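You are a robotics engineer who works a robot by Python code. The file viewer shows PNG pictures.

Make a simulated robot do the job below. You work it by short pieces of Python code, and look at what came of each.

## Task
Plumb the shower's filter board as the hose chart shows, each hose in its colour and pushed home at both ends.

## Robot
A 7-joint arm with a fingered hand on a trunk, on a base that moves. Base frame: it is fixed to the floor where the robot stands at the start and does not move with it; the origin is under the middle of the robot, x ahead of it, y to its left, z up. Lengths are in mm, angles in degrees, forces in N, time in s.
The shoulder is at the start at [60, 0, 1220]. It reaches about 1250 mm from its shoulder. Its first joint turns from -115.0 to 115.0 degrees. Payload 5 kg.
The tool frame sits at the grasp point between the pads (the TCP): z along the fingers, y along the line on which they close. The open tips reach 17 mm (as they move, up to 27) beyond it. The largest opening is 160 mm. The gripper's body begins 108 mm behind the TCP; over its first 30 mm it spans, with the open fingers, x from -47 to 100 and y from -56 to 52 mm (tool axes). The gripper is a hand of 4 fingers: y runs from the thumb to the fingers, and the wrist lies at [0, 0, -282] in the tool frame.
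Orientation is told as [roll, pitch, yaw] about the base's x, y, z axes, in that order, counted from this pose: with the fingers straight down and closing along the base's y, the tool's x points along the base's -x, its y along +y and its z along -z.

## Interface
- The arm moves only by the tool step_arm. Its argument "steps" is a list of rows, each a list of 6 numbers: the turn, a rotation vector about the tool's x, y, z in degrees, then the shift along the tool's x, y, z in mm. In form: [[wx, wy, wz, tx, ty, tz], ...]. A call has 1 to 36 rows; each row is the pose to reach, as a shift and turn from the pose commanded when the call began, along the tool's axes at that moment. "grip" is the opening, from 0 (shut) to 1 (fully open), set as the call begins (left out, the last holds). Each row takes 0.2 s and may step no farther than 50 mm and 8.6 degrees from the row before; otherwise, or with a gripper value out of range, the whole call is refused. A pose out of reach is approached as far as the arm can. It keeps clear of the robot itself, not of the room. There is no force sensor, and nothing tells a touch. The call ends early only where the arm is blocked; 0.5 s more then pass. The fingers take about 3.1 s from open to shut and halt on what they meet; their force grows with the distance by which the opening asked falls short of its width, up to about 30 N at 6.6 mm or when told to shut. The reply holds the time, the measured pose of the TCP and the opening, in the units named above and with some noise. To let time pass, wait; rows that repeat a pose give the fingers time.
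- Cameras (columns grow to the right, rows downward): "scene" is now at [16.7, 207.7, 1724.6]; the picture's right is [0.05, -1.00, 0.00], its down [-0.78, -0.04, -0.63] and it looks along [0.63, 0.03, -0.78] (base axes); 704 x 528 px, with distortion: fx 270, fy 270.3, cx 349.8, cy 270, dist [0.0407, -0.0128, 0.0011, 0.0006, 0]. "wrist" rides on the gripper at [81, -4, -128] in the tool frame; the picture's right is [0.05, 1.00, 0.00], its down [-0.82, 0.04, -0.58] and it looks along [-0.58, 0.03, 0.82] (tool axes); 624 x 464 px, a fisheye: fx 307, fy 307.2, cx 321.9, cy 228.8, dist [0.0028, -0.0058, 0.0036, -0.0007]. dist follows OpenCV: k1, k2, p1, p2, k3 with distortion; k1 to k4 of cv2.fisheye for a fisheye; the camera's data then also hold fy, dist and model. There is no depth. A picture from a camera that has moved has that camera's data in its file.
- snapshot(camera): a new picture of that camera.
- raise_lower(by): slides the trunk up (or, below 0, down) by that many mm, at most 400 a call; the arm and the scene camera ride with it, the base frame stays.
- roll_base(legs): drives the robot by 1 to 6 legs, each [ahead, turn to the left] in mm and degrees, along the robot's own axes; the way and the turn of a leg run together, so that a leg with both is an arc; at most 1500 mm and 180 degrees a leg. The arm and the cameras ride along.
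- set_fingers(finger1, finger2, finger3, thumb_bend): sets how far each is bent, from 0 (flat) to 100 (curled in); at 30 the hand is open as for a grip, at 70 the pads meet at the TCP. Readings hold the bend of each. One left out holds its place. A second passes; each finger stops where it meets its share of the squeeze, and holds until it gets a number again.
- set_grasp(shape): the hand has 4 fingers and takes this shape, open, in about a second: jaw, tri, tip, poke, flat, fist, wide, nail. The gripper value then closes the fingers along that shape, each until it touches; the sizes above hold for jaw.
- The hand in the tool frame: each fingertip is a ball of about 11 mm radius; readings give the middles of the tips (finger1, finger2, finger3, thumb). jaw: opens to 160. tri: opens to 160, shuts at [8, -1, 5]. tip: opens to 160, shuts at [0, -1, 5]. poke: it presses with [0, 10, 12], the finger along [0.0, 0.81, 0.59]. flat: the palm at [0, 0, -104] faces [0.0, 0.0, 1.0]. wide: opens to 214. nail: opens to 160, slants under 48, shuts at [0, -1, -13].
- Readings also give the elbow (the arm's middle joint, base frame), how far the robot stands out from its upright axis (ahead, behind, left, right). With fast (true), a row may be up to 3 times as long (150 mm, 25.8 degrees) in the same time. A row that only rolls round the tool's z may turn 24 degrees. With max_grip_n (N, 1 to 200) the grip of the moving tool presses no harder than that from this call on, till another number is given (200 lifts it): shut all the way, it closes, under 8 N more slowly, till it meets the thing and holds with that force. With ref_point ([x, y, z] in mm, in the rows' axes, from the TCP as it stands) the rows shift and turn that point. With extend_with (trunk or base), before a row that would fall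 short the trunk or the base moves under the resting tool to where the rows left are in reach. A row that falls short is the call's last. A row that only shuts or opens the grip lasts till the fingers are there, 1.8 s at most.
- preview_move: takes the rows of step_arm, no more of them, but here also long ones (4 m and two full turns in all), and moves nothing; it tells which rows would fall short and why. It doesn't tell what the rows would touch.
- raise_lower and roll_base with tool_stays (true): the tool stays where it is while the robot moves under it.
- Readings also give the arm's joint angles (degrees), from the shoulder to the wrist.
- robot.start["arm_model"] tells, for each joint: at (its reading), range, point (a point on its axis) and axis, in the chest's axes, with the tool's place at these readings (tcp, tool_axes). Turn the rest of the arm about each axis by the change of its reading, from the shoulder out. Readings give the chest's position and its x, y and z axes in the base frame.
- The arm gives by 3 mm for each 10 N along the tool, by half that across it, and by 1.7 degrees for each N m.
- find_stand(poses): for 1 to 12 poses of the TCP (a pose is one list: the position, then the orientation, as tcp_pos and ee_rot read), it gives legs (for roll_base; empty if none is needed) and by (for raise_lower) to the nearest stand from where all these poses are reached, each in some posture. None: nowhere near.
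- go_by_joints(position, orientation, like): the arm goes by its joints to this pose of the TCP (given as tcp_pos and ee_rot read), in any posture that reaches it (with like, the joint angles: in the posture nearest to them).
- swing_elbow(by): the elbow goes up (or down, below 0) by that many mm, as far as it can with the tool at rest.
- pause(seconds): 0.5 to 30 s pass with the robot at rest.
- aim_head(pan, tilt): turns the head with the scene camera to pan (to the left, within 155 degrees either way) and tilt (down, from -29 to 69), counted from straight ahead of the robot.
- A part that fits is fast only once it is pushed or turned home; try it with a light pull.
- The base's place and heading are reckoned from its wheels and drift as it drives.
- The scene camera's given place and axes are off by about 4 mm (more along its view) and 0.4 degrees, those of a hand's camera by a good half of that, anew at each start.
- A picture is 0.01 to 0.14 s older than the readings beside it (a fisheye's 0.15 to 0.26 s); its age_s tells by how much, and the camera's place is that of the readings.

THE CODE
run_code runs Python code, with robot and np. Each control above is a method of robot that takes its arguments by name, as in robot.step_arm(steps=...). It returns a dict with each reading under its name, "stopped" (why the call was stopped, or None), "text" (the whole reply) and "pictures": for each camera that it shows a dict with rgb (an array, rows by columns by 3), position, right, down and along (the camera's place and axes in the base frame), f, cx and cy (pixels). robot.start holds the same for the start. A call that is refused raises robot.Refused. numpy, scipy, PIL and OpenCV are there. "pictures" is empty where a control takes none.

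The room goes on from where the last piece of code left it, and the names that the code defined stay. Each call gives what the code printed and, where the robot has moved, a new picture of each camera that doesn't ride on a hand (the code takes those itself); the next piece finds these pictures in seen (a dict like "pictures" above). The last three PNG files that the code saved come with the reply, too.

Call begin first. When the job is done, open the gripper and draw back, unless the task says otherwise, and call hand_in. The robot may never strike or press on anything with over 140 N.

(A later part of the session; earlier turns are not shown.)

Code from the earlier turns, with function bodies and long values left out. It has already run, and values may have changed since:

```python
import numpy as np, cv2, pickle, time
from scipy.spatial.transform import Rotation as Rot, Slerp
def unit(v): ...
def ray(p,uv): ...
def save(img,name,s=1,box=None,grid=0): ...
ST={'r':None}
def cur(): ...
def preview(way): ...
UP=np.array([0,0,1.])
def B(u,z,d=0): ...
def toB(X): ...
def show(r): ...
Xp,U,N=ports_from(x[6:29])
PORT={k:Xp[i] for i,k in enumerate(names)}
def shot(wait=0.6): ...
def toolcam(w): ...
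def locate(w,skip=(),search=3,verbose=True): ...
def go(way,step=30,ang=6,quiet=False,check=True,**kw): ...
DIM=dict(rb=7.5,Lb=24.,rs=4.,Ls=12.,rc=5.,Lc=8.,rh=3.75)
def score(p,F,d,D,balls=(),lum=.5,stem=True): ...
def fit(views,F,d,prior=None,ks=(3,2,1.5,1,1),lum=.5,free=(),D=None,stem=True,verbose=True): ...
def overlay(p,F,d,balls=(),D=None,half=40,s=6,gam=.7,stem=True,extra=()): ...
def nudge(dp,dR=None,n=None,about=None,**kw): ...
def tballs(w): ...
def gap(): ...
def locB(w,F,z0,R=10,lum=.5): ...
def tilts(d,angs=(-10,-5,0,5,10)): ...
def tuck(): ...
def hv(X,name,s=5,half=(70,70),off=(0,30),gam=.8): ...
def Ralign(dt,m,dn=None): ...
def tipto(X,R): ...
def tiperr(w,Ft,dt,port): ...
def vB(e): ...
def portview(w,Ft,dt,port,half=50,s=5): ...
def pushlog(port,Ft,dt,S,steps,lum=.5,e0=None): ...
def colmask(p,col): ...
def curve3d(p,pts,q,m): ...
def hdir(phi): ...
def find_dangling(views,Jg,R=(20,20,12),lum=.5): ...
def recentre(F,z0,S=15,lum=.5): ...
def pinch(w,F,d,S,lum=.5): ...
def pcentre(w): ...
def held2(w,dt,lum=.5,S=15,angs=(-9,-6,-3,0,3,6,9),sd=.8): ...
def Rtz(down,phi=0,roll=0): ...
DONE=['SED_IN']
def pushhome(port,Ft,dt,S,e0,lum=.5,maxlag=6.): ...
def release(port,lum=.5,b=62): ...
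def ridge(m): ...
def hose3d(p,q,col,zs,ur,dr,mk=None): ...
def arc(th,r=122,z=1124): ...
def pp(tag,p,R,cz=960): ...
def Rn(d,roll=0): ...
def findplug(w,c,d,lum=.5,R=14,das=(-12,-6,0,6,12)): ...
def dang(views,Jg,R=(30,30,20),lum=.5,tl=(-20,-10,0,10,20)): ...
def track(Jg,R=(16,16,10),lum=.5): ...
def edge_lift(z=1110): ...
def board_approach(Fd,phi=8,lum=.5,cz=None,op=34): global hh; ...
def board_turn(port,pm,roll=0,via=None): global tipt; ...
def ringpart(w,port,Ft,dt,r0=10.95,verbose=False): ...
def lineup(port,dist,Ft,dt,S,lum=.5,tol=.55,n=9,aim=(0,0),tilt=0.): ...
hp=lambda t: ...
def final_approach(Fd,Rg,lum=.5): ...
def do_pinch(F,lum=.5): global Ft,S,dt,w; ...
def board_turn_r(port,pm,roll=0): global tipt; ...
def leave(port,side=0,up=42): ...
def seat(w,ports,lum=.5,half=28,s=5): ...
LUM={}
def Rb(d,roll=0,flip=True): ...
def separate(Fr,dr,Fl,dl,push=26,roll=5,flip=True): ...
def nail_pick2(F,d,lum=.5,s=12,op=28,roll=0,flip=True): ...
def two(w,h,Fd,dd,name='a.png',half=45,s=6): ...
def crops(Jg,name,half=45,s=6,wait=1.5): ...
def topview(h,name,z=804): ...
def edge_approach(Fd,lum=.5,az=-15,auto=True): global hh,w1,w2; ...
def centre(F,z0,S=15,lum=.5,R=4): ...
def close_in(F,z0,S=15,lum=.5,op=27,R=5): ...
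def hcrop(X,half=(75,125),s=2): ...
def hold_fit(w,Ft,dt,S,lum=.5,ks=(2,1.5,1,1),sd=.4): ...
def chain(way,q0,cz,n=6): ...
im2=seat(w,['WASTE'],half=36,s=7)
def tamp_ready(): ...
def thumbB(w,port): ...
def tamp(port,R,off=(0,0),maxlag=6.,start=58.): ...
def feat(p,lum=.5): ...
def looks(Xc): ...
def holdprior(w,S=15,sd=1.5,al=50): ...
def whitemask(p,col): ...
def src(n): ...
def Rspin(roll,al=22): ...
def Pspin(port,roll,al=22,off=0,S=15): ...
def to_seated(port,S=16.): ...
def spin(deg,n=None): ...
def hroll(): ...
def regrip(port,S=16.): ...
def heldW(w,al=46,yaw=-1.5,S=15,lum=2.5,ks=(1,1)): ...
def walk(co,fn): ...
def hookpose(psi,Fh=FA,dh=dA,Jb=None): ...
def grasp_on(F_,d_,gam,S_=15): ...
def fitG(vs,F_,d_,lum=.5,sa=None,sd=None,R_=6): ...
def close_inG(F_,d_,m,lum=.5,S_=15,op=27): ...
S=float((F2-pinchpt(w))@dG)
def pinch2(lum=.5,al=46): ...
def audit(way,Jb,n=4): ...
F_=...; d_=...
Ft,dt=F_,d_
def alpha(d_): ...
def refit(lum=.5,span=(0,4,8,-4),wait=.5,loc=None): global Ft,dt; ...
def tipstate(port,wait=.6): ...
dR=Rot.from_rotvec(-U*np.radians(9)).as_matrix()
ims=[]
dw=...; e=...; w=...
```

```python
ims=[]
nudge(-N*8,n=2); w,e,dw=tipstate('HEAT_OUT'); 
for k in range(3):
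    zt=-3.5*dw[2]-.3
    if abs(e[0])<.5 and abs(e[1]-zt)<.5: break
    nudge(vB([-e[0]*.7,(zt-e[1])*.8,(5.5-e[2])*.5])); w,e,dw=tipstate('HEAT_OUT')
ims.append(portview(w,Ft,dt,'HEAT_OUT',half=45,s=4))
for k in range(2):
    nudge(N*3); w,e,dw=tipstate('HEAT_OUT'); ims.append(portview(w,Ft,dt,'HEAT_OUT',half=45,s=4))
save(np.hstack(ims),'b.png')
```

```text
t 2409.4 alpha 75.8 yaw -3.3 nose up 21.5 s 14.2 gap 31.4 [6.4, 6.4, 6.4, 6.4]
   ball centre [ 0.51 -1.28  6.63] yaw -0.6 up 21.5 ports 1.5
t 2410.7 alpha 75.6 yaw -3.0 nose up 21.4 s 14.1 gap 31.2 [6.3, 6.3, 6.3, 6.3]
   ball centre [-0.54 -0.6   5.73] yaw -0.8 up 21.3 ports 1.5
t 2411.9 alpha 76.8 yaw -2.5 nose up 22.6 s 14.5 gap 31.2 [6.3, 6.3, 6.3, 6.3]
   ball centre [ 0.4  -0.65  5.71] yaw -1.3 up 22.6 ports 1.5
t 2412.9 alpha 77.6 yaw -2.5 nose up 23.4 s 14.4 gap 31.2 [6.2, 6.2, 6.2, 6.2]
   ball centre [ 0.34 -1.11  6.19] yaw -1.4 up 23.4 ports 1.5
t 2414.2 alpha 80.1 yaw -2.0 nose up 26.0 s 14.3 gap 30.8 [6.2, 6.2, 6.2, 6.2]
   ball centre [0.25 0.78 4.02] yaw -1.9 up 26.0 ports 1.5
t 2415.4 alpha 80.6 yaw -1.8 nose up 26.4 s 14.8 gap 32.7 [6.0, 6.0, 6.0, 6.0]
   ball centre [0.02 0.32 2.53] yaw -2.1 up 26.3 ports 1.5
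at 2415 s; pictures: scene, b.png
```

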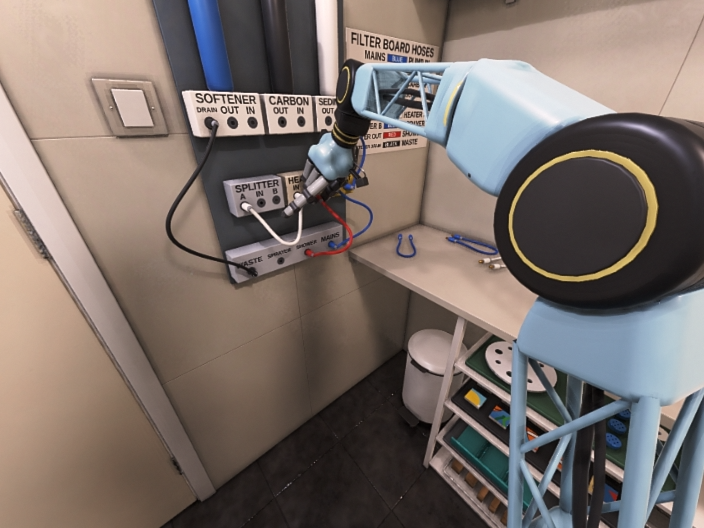

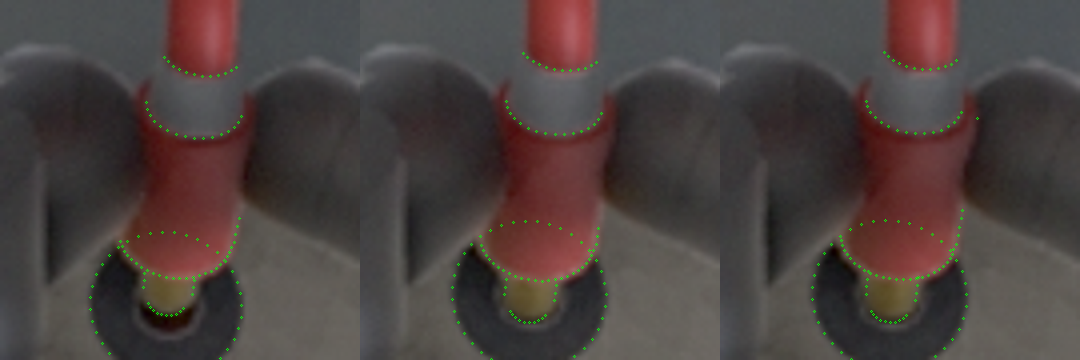

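```python
ims=[]
for k in range(4):
    up_=np.degrees(np.arcsin(dw[2]))
    if up_<3: break
    dz=min(3.,25*dw[2])
    nudge(vB([0,dz,-.4]),n=2); w,e,dw=tipstate('HEAT_OUT'); ims.append(portview(w,Ft,dt,'HEAT_OUT',half=45,s=4))
    if np.hypot(e[0],e[1])>2.2: print('left the mouth'); break
save(np.hstack(ims),'b.png')
```

```text
t 2416.7 alpha 78.9 yaw -1.9 nose up 24.3 s 14.6 gap 32.7 [6.1, 6.1, 6.1, 6.1]
   ball centre [0.01 0.51 2.04] yaw -2.0 up 24.3 ports 1.5
t 2418.1 alpha 76.5 yaw -1.6 nose up 21.8 s 14.7 gap 32.7 [6.1, 6.1, 6.1, 6.1]
   ball centre [-0.12  0.73  1.67] yaw -2.4 up 21.8 ports 1.5
t 2419.4 alpha 71.5 yaw -1.9 nose up 16.6 s 14.7 gap 32.7 [6.1, 6.1, 6.1, 6.1]
   ball centre [-0.19  0.86  0.1 ] yaw -2.0 up 16.5 ports 1.5
t 2420.5 alpha 69.2 yaw -2.3 nose up 14.1 s 14.7 gap 32.7 [6.3, 6.3, 6.3, 6.3]
   ball centre [-0.1   1.39 -0.54] yaw -1.6 up 14.0 ports 1.5
at 2421 s; pictures: scene, b.png
```

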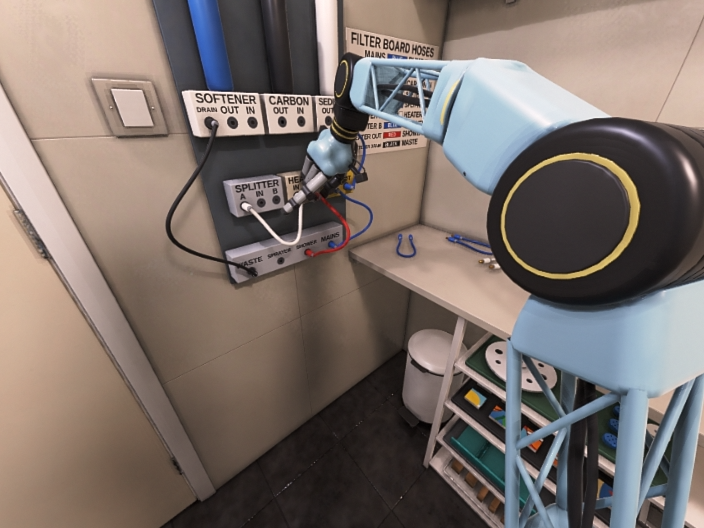

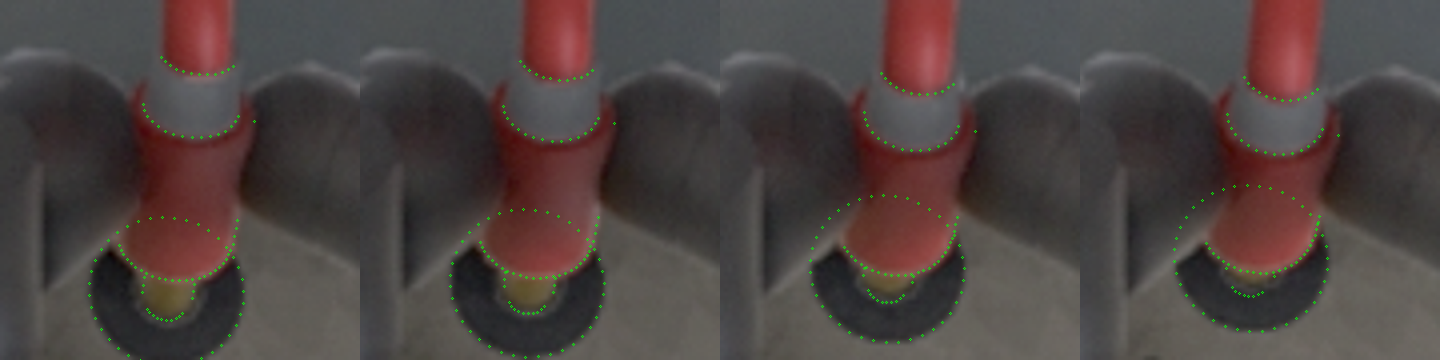

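```python
ims=[]
for k in range(4):
    up_=np.degrees(np.arcsin(dw[2]))
    if up_<2.5: break
    dz=min(2.5,25*dw[2]*.8)
    nudge(vB([.3 if dw@U<-.02 else 0,dz,-1.2])*[1,1,1],n=2) if 0 else nudge(vB([-.3 if dw@U<-.02 else 0,dz,-1.2]),n=2)
    w,e,dw=tipstate('HEAT_OUT'); ims.append(portview(w,Ft,dt,'HEAT_OUT',half=45,s=4))
    if np.hypot(e[0],e[1])>2.6: print('left the mouth'); break
save(np.hstack(ims),'b.png'); save(w['rgb'],'a.png',1.3)
```

```text
t 2422.0 alpha 56.9 yaw -3.4 nose up 2.3 s 14.2 gap 30.9 [4.7, 4.2, 6.8, 6.8]
   ball centre [-0.57  0.88 -4.87] yaw -0.0 up 2.3 ports 2.5
at 2422 s; pictures: scene, b.png, a.png
```

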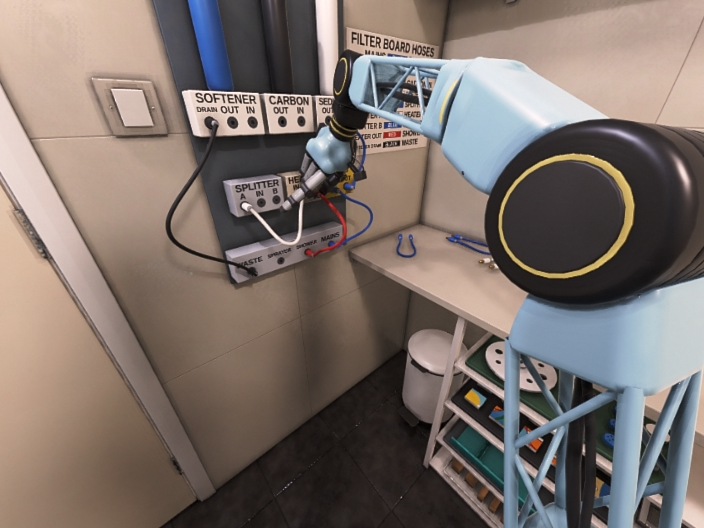

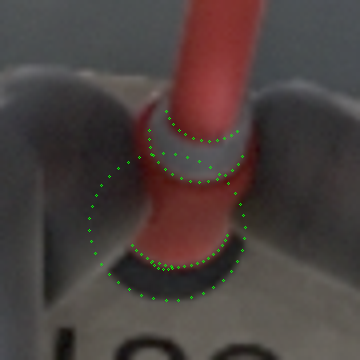

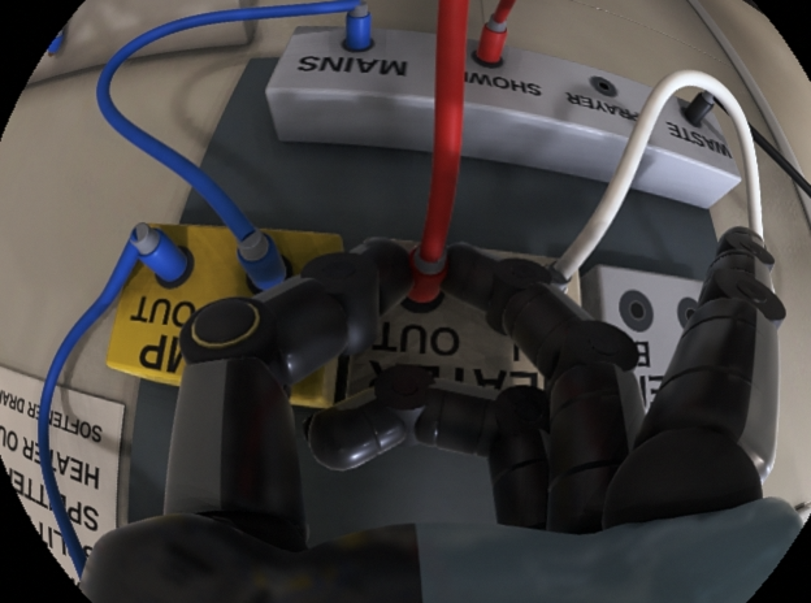

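```python
ok,w,Ft,dt,lag=pushhome('HEAT_OUT',Ft,dt,S,e[2]-3.5,lum=.5); print(ok,lag)
```

```text
cmd 2.0 lag 1.5 hand [-0.6   1.07 -8.88] seen [-0.89  0.66 -9.15] ang [-0.29  1.93] gap 28.6 np 2
  cmd 4.0 lag 2.9 hand [-0.35  1.32 -9.47] seen [-0.81  0.71 -9.74] ang [-0.54  1.4 ] gap 28.6 np 2
  cmd 6.0 lag 2.0 hand [ -0.28   1.32 -12.37] seen [ -0.79   0.71 -12.64] ang [-0.71  1.54] gap 28.6 np 2
  cmd 8.0 lag 2.4 hand [ -0.3    1.06 -14.  ] seen [ -0.97   0.65 -14.27] ang [-0.73  2.01] gap 28.6 np 2
  cmd 10.0 lag 4.0 hand [ -0.14   1.37 -14.33] seen [ -0.76   0.54 -14.6 ] ang [-0.59  1.19] gap 28.6 np 2
  cmd 12.0 lag 6.0 hand [  0.09   1.33 -14.4 ] seen [ -0.67   0.52 -14.63] ang [-0.56  1.2 ] gap 28.6 np 2
  cmd 14.0 lag 7.5 hand [  0.11   1.22 -14.84] seen [ -0.9    0.39 -15.06] ang [-0.87  1.1 ] gap 28.6 np 2
  cmd 4.3 lag -0.9 hand [ -0.14   1.41 -13.58] seen [ -0.46   0.8  -13.87] ang [-0.57  1.44] gap 28.6 np 2
  pull test: fast 1.26
True 7.537863302057184
at 2431 s; pictures: scene, a.png
```

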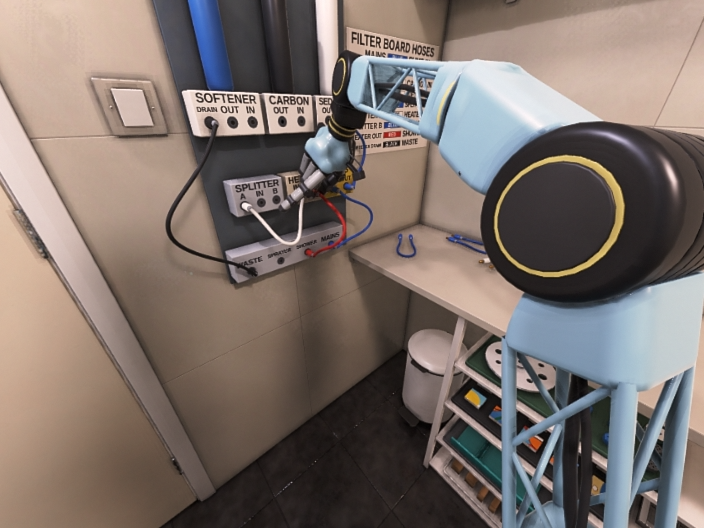

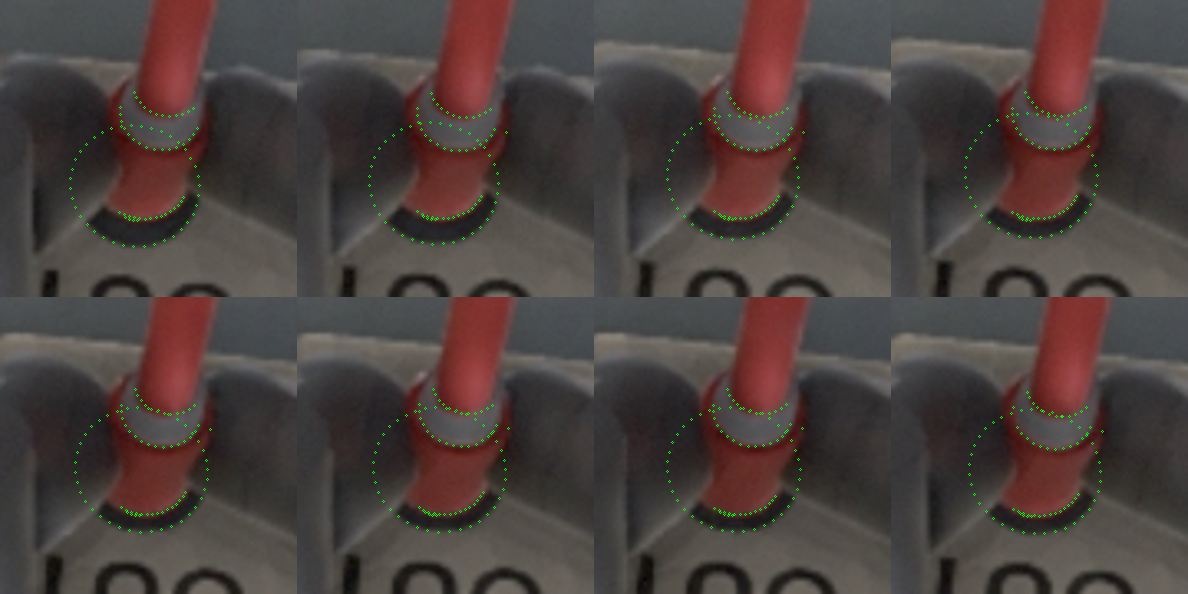

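```python
im=release('HEAT_OUT',.5,b=63)
nudge(UP*28-N*8,n=4); nudge(-N*45+UP*20,n=4)
go([(B(240,1130,130),Rtz(45,5,0))],step=15,ang=6)
LUM.update({'HEAT_IN':2.5,'SPL_A':2.5}) if 0 else None
w=locate(shot(1),skip=DONE); save(seat(w,['HEAT_IN','HEAT_OUT','SHOWER','MAINS'],s=6),'c.png'); save(w['rgb'],'b.png',1.3); print(DONE)
```

```text
seated front face [-0.22  0.27 -0.26] ang [1.17 3.18]
t 2441.4 pos [ 274.6  449.7 1132.7] rot [  0.  -45.1  90.2] open 142.5 q [   1.1   -4.8   20.5   83.5   22.2   60.6 -119. ] elbow [  87.1 -150.  1202.9] chestz 701.2 stop None
ports 2 corr [-0.56  0.26  0.09  0.01  0.02  0.02] res 0.043
HEAT_IN front face [-0.1  0.1 -1.5] ang [2.  3.2] view angle 24
HEAT_OUT front face [-0.   0.  -0.4] ang [-0.5  2.8] view angle 28
SHOWER front face [-0.  -0.   2.8] ang [-2.2  0.1] view angle 47
MAINS front face [-0.1 -0.1  0.6] ang [-0.   3.2] view angle 49
['SED_IN', 'PUMP_OUT', 'PUMP_IN', 'MAINS', 'DRAIN', 'WASTE', 'SPL_A', 'HEAT_IN', 'SHOWER', 'HEAT_OUT']
at 2442 s; pictures: scene, c.png, b.png
```

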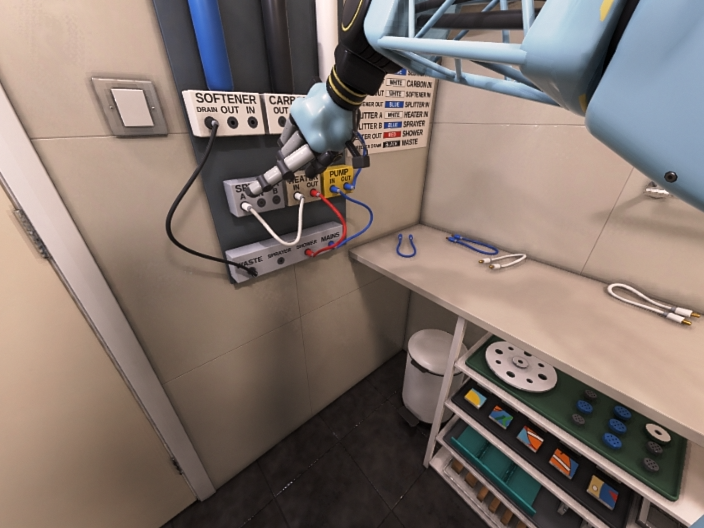

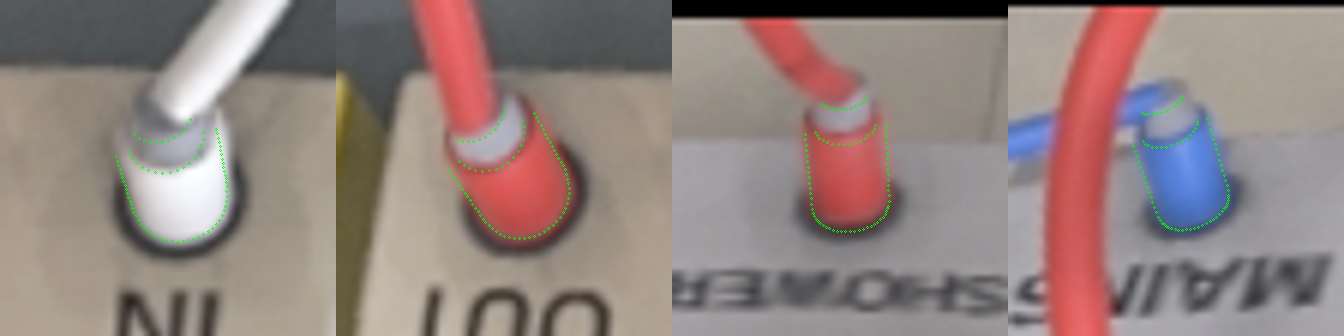

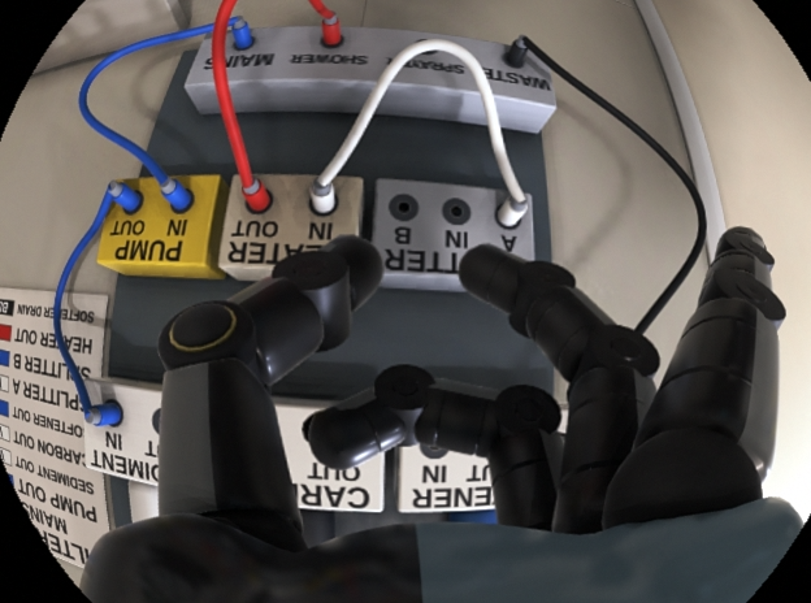

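```python
pm=B(200,960,140)
go([(B(210,1060,140),Rtz(42,5,0)),(pm,Rtz(40,10,0)),(B(200,900,140),Rtz(40,10,0))],step=20,ang=6,quiet=True)
w=locate(shot(1),skip=DONE); im1=seat(w,['SHOWER','MAINS','WASTE'],s=6)
go([(B(200,840,140),Rtz(40,10,90)),(B(180,815,120),Rtz(40,5,179)),(B(175,815,85),Rtz(40,0,179))],step=15,ang=8)
w=locate(shot(1),skip=DONE); im2=seat(w,['SHOWER','MAINS','WASTE'],s=6); save(np.vstack([im1,im2]),'c.png'); save(w['rgb'],'b.png',1.3)
```

```text
ports 2 corr [-0.48 -0.18 -0.17 -0.   -0.01  0.02] res 0.041
SHOWER front face [0.2 0.5 0.7] ang [-2.  -0.8] view angle 18
MAINS front face [ 0.1  0.3 -1.2] ang [-0.5  2.2] view angle 31
WASTE front face [-0.  0. -0.] ang [ 0.1 -0.3] view angle 20
Traceback (most recent call last):
  File "code278", line 4, in <module>
    go([(B(200,840,140),Rtz(40,10,90)),(B(180,815,120),Rtz(40,5,179)),(B(175,815,85),Rtz(40,0,179))],step=15,ang=8)
    ~~^^^^^^^^^^^^^^^^^^^^^^^^^^^^^^^^^^^^^^^^^^^^^^^^^^^^^^^^^^^^^^^^^^^^^^^^^^^^^^^^^^^^^^^^^^^^^^^^^^^^^^^^^^^^^
Short: preview: would fall short: row 6, 7 (row 6: the arm would meet the robot's body; short by 6.0 mm and 164.0 degrees; another posture of the arm reaches the last pose; with extend_with the robot looks for a place from which the rows are in reach)
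at 2447 s; pictures: scene
```

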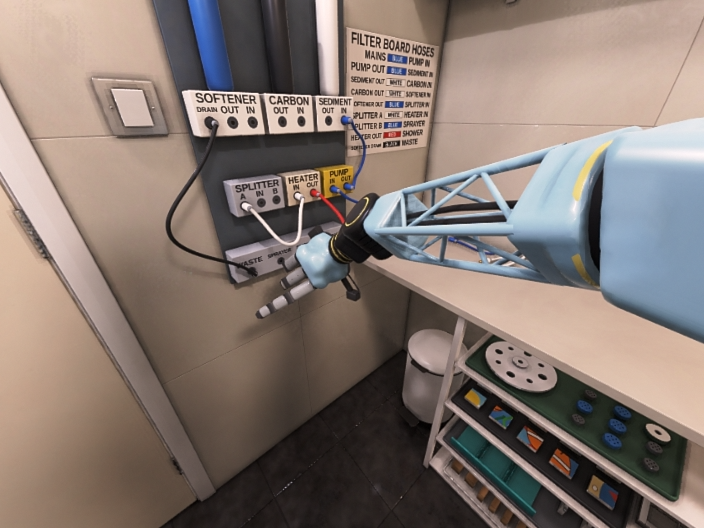

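```python
print(ST['r']['joint angles'])
way=[(B(205,890,140),Rtz(42,10,90)),(B(205,860,130),Rtz(45,10,179)),(B(185,820,110),Rtz(45,8,179)),(B(180,815,85),Rtz(42,5,179))]
print(preview(way)[:200])
go(way,step=15,ang=8)
w=locate(shot(1),skip=DONE); im2=seat(w,['SHOWER','MAINS','WASTE'],s=6); save(np.vstack([im1,im2]),'c.png'); save(w['rgb'],'b.png',1.3)
```

```text
[-24.1, -7.8, -1.0, 118.4, 43.8, 29.9, -148.0]
would fall short: row 7, 8 (row 7: the arm would meet the robot's body; short by 22.0 mm and 164.0 degrees; another posture of the arm reaches the last pose; with extend_with the robot looks for a pla
Traceback (most recent call last):
  File "code279", line 4, in <module>
    go(way,step=15,ang=8)
    ~~^^^^^^^^^^^^^^^^^^^
Short: preview: would fall short: row 7, 8 (row 7: the arm would meet the robot's body; short by 22.0 mm and 164.0 degrees; another posture of the arm reaches the last pose; with extend_with the robot looks for a place from which the rows are in reach)
at 2447 s; pictures: scene
```

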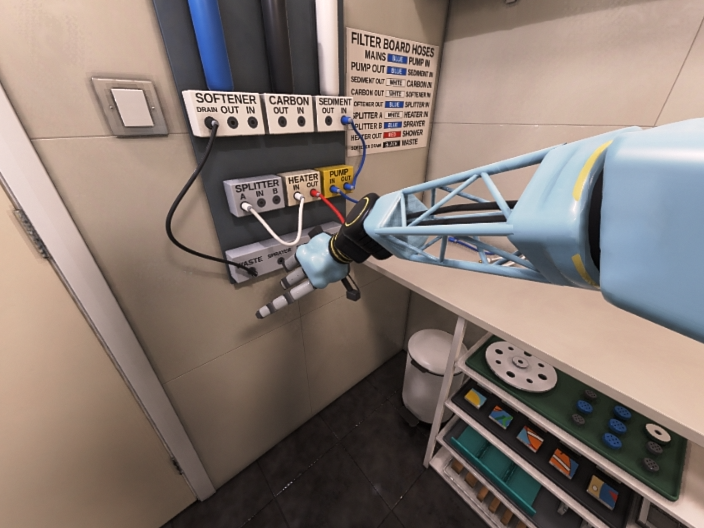

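```python
go(way[:1],step=15,ang=8,quiet=True); go(way[1:],step=15,ang=8)
w=locate(shot(1),skip=DONE); im2=seat(w,['SHOWER','MAINS','WASTE'],s=6); save(np.vstack([im1,im2]),'c.png'); save(w['rgb'],'b.png',1.3)
```

```text
!! short stopped in row 13: the arm was blocked; the commanded pose is now the measured one 85.9 24.6
clock: 2454.1
tcp_pos: [222.9, 467.8, 894.9]
ee_rot: [23.8, 39.8, -55.6]
opening: 142.7
shape: fingers
bend: [0.0, 63.0, 100.0, 63.0]
fingertips: [[30.0, 126.3, -16.8], [-0.5, 25.3, 5.1], [-30.3, -25.1, -51.7], [0.1, -28.1, 4.0]]
joint angles: [-8.2, -5.8, 19.0, 114.4, 28.4, 29.7, 28.0]
elbow: [83.3, -160.2, 1201.6]
joints allow a turn about the tool's z of: [150.0, -200.0]
trunk travel left (down
t 2454.1 pos [222.9 467.8 894.9] rot [ 23.8  39.8 -55.6] open 142.7 q [ -8.2  -5.8  19.  114.4  28.4  29.7  28. ] elbow [  83.3 -160.2 1201.6] chestz 701.0 stop stopped in row 13: the arm was blocked; the commanded pose is now the measured one
Traceback (most recent call last):
  File "code280", line 1, in <module>
    go(way[:1],step=15,ang=8,quiet=True); go(way[1:],step=15,ang=8)
                                          ~~^^^^^^^^^^^^^^^^^^^^^^^
Short: fell short
at 2454 s; pictures: scene
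```

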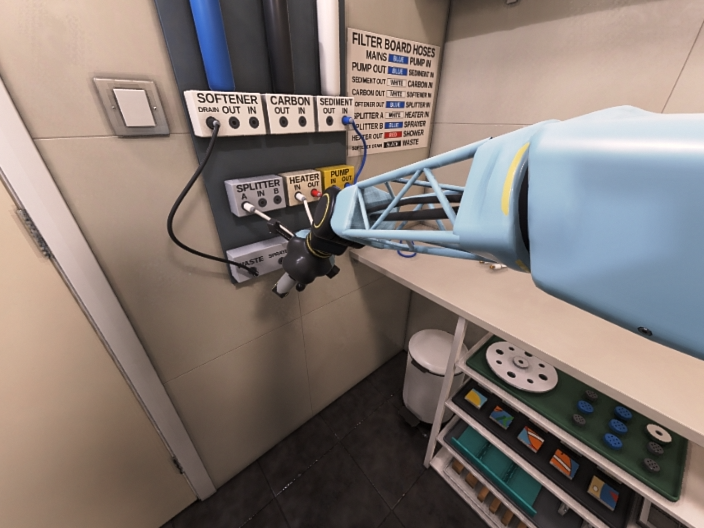

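```python
print(ST['r']['text'][-900:])
w=shot(1); p_,R_=cur(); print('tcp',toB(p_),'f1',toB(p_+R_@[30,126,-16]),'cam',toB(p_+R_@[81,-4,-128]))
save(w['rgb'],'a.png',1.5); hv(B(240,960,60),'b.png',s=6,half=(70,70),off=(0,0))
```

```text
clock: 2454.1
tcp_pos: [222.9, 467.8, 894.9]
ee_rot: [23.8, 39.8, -55.6]
opening: 142.7
shape: fingers
bend: [0.0, 63.0, 100.0, 63.0]
fingertips: [[30.0, 126.3, -16.8], [-0.5, 25.3, 5.1], [-30.3, -25.1, -51.7], [0.1, -28.1, 4.0]]
joint angles: [-8.2, -5.8, 19.0, 114.4, 28.4, 29.7, 28.0]
elbow: [83.3, -160.2, 1201.6]
joints allow a turn about the tool's z of: [150.0, -200.0]
trunk travel left (down, up): [-56.0, 934.0]
robot x, y, heading: [59.1, -203.4, 45.4]
stands out: [711.0, 310.0, 390.0, 350.0]
chest position: [56.9, -204.6, 701.0]
chest axes: [[0.703, 0.7112, 0.0005], [-0.7112, 0.703, -0.0005], [-0.0007, 0.0, 1.0]]
head pan, tilt: [0.1, 30.0]
stopped in row 13: the arm was blocked; the commanded pose is now the measured one
tcp [183.74 895.6  113.93] f1 [281.24 964.11  60.72] cam [ 149.35 1036.54  157.68]
at 2456 s; pictures: scene, a.png, b.png
```

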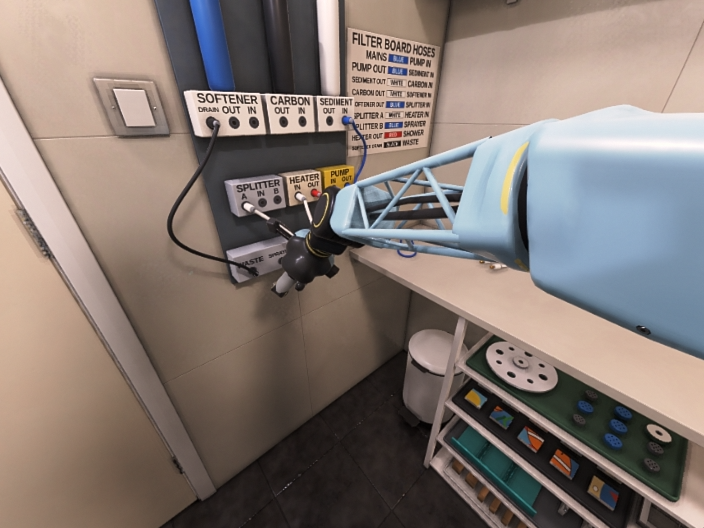

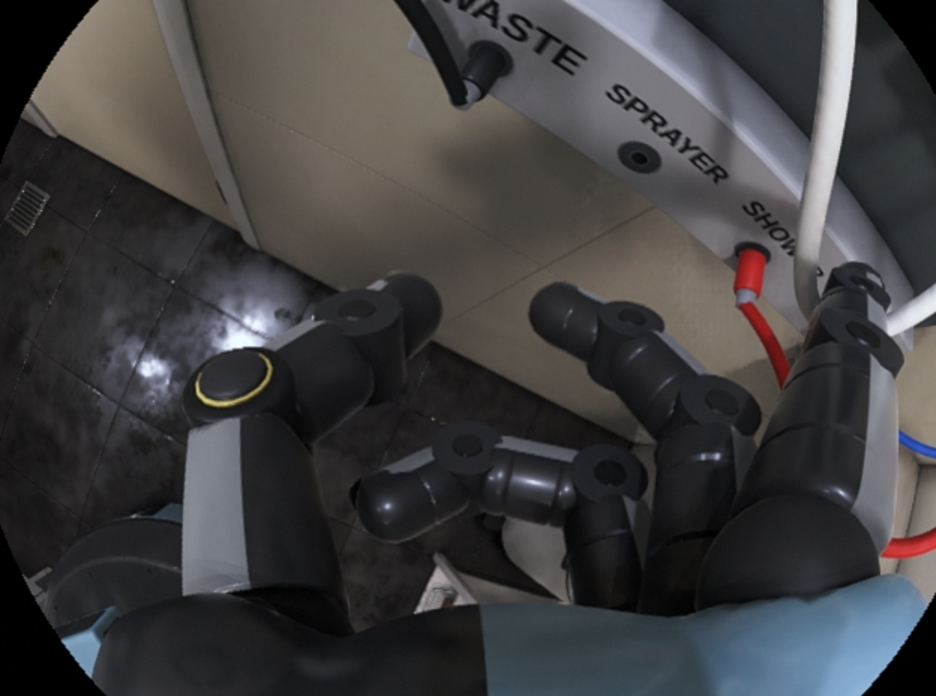

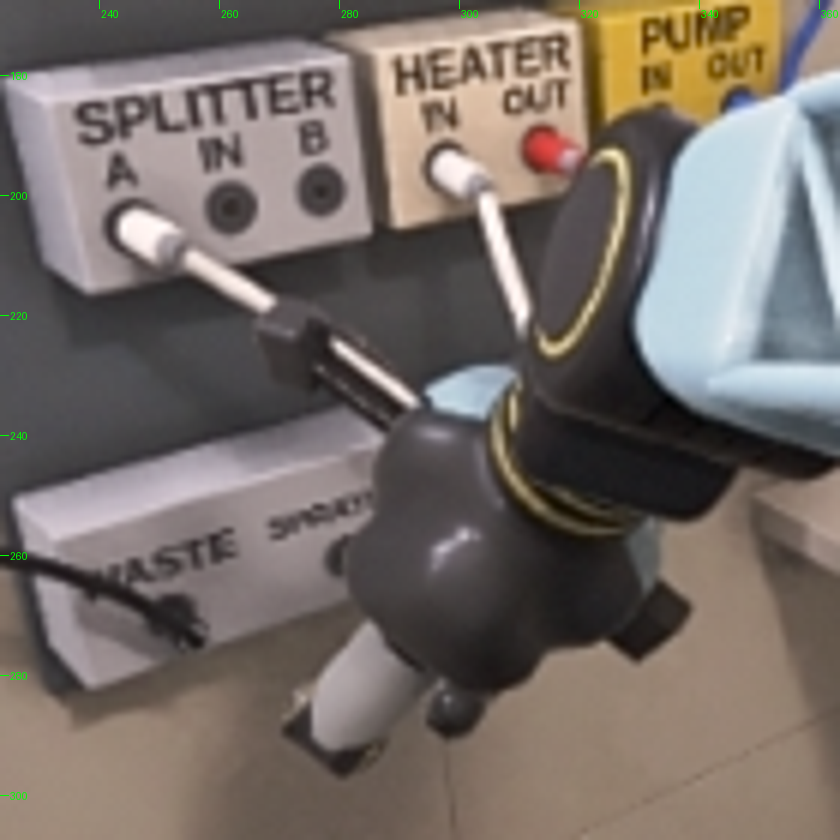

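```python
p_,R_=cur(); fd=unit(R_@np.array([0,81,94.])); print(np.array([fd@U,fd[2],-fd@N]))
nudge(vB([-15,22,0]),n=4); im=shot()['rgb']
nudge(-fd*40+UP*5,n=5); im2=shot()['rgb']
nudge(-N*25,n=3)
w=shot(1); save(np.hstack([im,im2,w['rgb']]),'a.png',.9); hv(B(240,960,60),'b.png',s=6,half=(70,70),off=(0,0)); print(toB(cur()[0]))
```

```text
[ 0.53 -0.34 -0.78]
[158.67 924.4  136.69]
at 2462 s; pictures: scene, a.png, b.png
```

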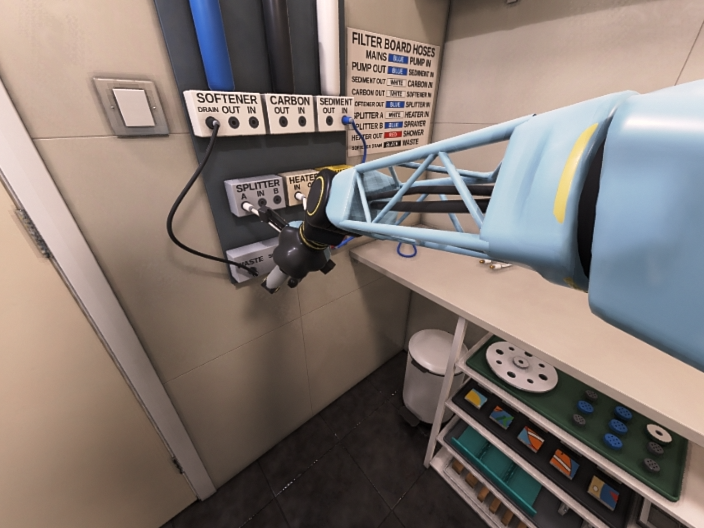

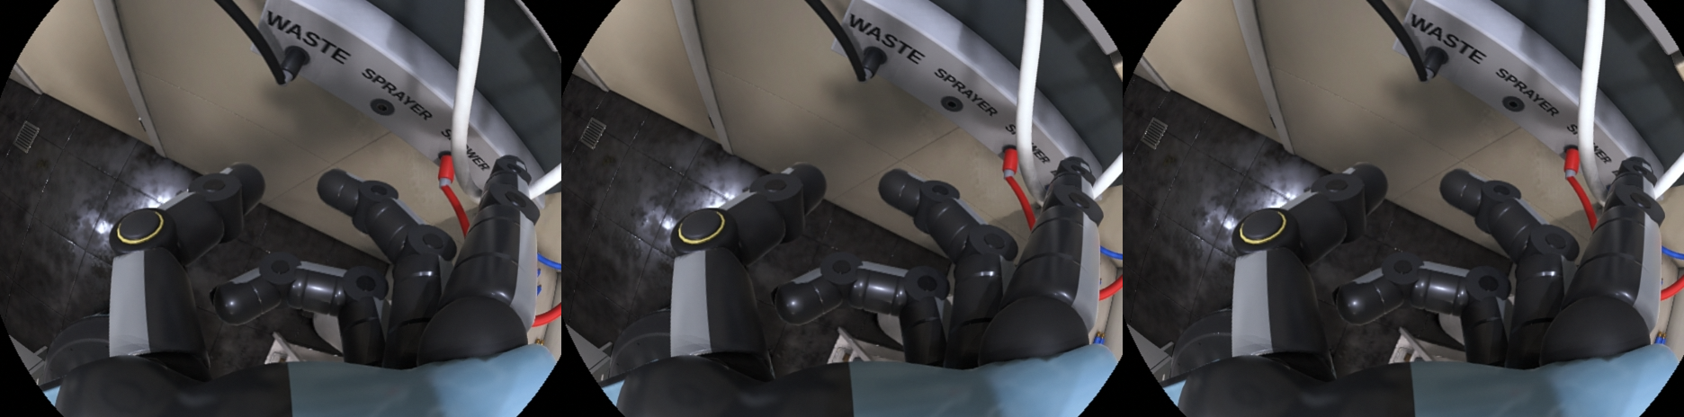

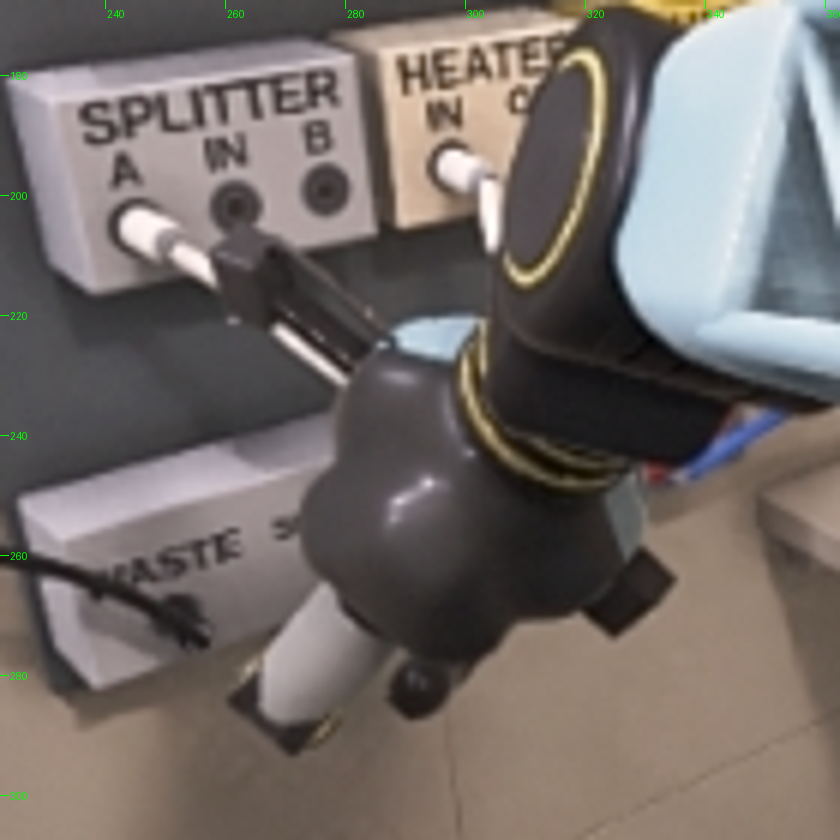

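```python
print(ST['r']['text'][-900:]); p_,R_=cur(); print('f1',toB(p_+R_@[30,126,-16]))
save((255*(w['rgb']/255.)**.6).astype(np.uint8),'a.png',5,(480,120,624,290),20)
```

```text
clock: 2462.4
tcp_pos: [195.1, 449.5, 924.4]
ee_rot: [20.6, 41.3, -59.2]
opening: 142.5
shape: fingers
bend: [0.0, 63.0, 100.0, 63.0]
fingertips: [[30.2, 126.1, -14.9], [-0.5, 25.3, 5.1], [-30.3, -25.1, -51.7], [0.1, -28.1, 4.0]]
joint angles: [-8.2, -9.5, 20.0, 113.7, 27.4, 33.9, 34.3]
elbow: [65.2, -187.2, 1202.0]
trunk travel left (down, up): [-56.0, 934.0]
robot x, y, heading: [59.1, -203.4, 45.4]
stands out: [681.0, 310.0, 397.0, 350.0]
chest position: [57.3, -204.5, 701.1]
chest axes: [[0.7031, 0.7111, 0.0], [-0.7111, 0.7031, -0.0002], [-0.0001, 0.0002, 1.0]]
head pan, tilt: [0.1, 30.0]
f1 [259.87 988.76  85.22]
at 2462 s; pictures: a.png
```

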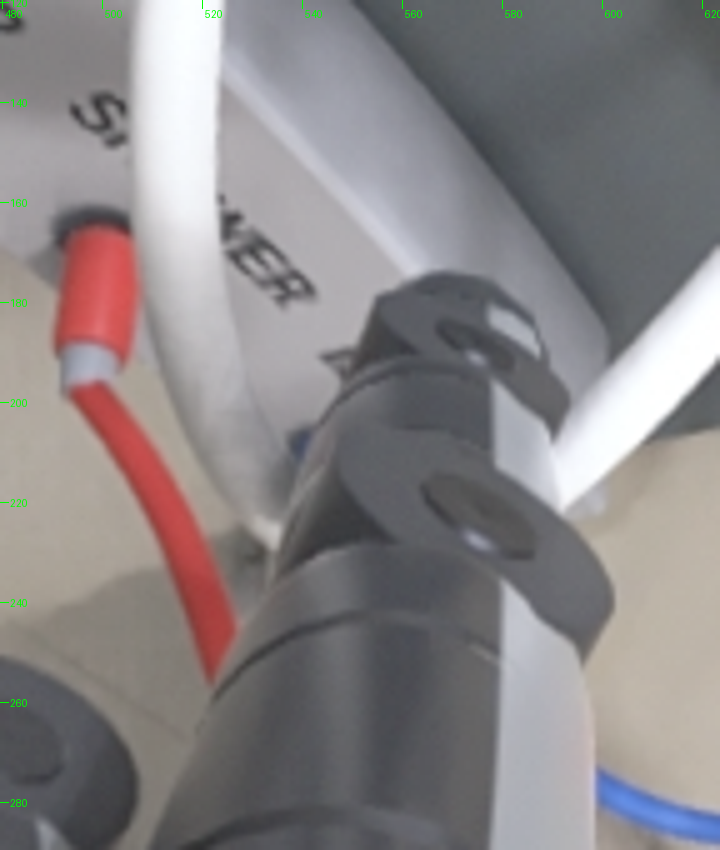

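```python
nudge(vB([8,0,-36]),n=4); print(toB(cur()[0])); im=shot()['rgb']
nudge(vB([0,28,-8]),n=4); print(toB(cur()[0]))
w=shot(1.5); p_,R_=cur(); print('f1',toB(p_+R_@[30,126,-16])); show(ST['r'])
save(np.hstack([im,w['rgb']]),'a.png',1.2); hv(B(240,960,60),'b.png',s=6,half=(70,70),off=(0,0))
```

```text
[166.99 926.2  100.22]
[167.03 952.9   90.68]
f1 [ 268.69 1016.69   39.66]
fingers 142.1 [0.0, 63.0, 100.0, 63.0] [[30.2, 126.1, -14.9], [-0.4, 23.5, 5.8], [-30.3, -25.1, -51.7], [0.1, -28.1, 4.0]]
at 2467 s; pictures: scene, a.png, b.png
```

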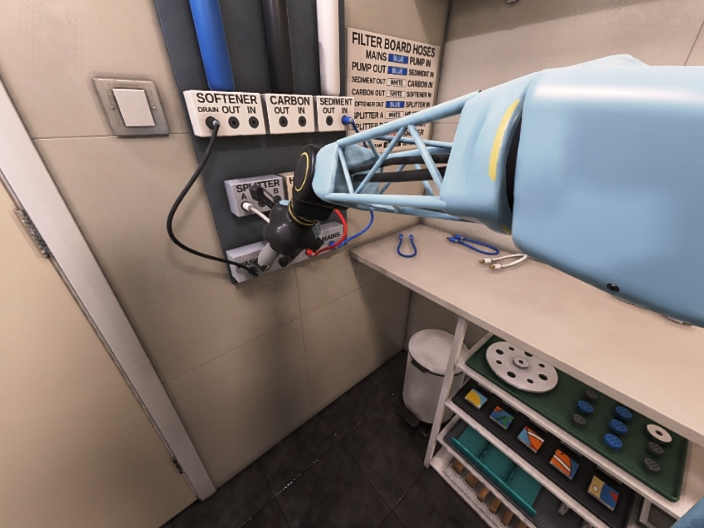

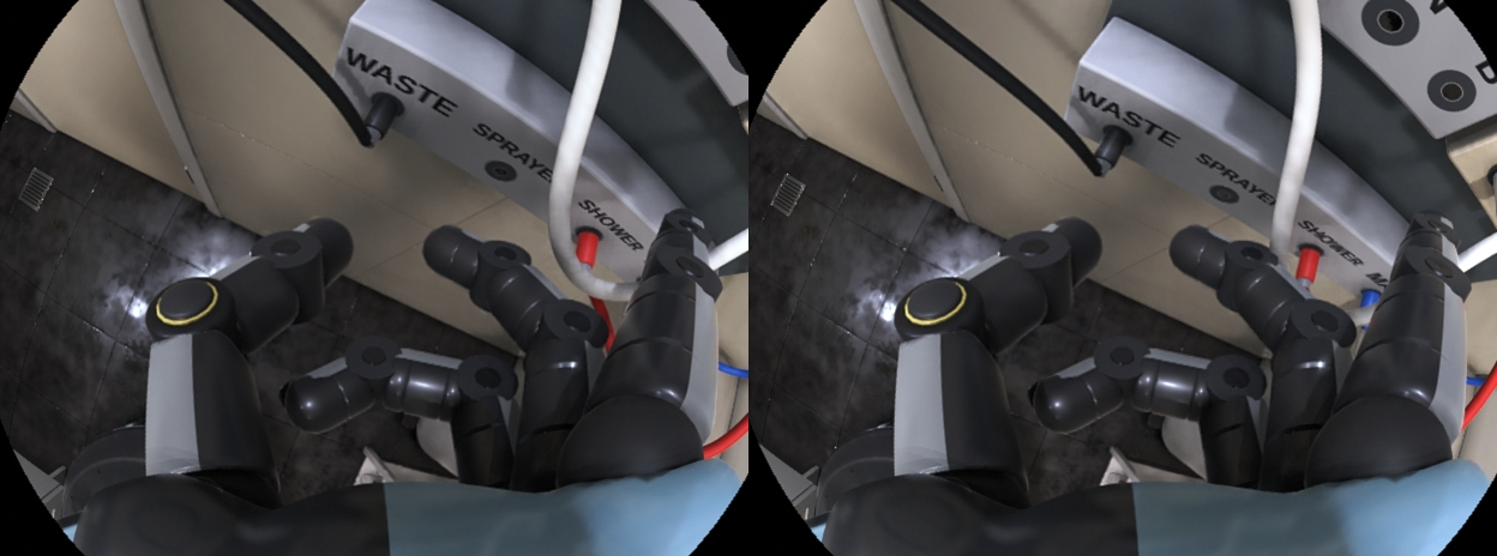

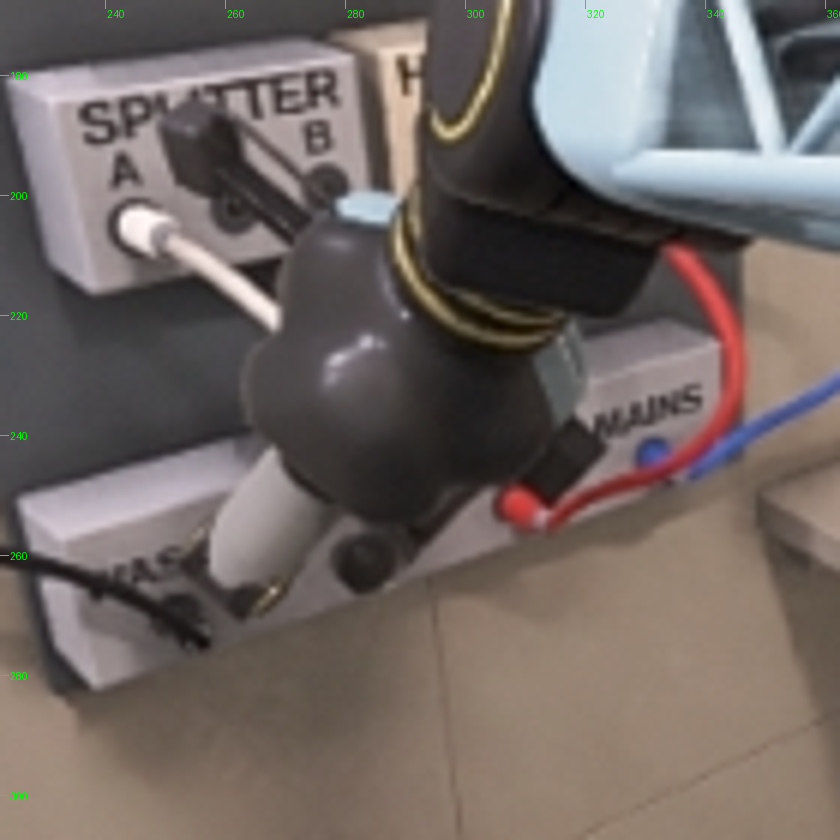

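```python
p_,R_=cur(); JA=PORT['SPL_A']-N*32; JH=PORT['HEAT_IN']-N*32
for px in ((463,60),(453,150),(446,208),(470,250),(508,264),(605,212)):
    r_=ray(w,px); r_=r_[1] if isinstance(r_,tuple) else r_
    print(px,[ (toB(w['position']+unit(r_)*t_).round(0).tolist(),int(np.linalg.norm(w['position']+unit(r_)*t_-JA)),int(np.linalg.norm(w['position']+unit(r_)*t_-JH))) for t_ in (110,130,150,170)])
for nm,t_ in (('f2 tip',[0,24,5]),('f2 dip',[0,45,-12]),('f2 pip',[0,62,-52]),('f1 tip',[30,126,-16]),('f1 pip',[30,80,-65]),('thumb',[0,-28,4])): print(nm,toB(p_+R_@t_).round(0))
```

```text
(463, 60) [([173.0, 1037.0, 46.0], 26, 124), ([179.0, 1026.0, 31.0], 33, 119), ([186.0, 1015.0, 15.0], 48, 116), ([192.0, 1005.0, -1.0], 66, 118)]
(453, 150) [([187.0, 1020.0, 69.0], 57, 119), ([196.0, 1006.0, 58.0], 64, 112), ([205.0, 992.0, 46.0], 76, 108), ([214.0, 979.0, 34.0], 91, 108)]
(446, 208) [([195.0, 1013.0, 87.0], 76, 121), ([205.0, 998.0, 78.0], 85, 114), ([215.0, 983.0, 70.0], 97, 111), ([226.0, 968.0, 61.0], 111, 112)]
(470, 250) [([207.0, 1017.0, 98.0], 89, 115), ([219.0, 1003.0, 91.0], 98, 108), ([232.0, 988.0, 85.0], 111, 103), ([244.0, 974.0, 78.0], 125, 102)]
(508, 264) [([217.0, 1027.0, 99.0], 93, 106), ([232.0, 1014.0, 93.0], 103, 95), ([246.0, 1002.0, 87.0], 116, 88), ([261.0, 989.0, 81.0], 130, 85)]
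(605, 212) [([227.0, 1058.0, 80.0], 86, 84), ([243.0, 1052.0, 70.0], 95, 65), ([259.0, 1045.0, 61.0], 107, 46), ([276.0, 1038.0, 51.0], 122, 30)]
f2 tip [188. 956.  79.]
f2 dip [208. 973.  84.]
f2 pip [ 226. 1006.  106.]
f1 tip [ 269. 1017.   40.]
f1 pip [ 231. 1039.   90.]
thumb [141. 943.  98.]
at 2467 s; pictures: none, as the robot has not moved
```

```python
nudge(vB([-3,22,18]),n=4); print(toB(cur()[0])); im=shot()['rgb']
nudge(vB([0,15,22]),n=4); print(toB(cur()[0]))
w=shot(1.5); p_,R_=cur(); print('f1',toB(p_+R_@[30,126,-16]))
save(np.hstack([im,w['rgb']]),'a.png',1.2); hv(B(240,960,60),'b.png',s=6,half=(70,70),off=(0,0))
```

```text
[163.9  975.3  110.49]
[162.2  989.2  130.59]
f1 [ 264.56 1054.13   81.14]
at 2472 s; pictures: scene, a.png, b.png
```

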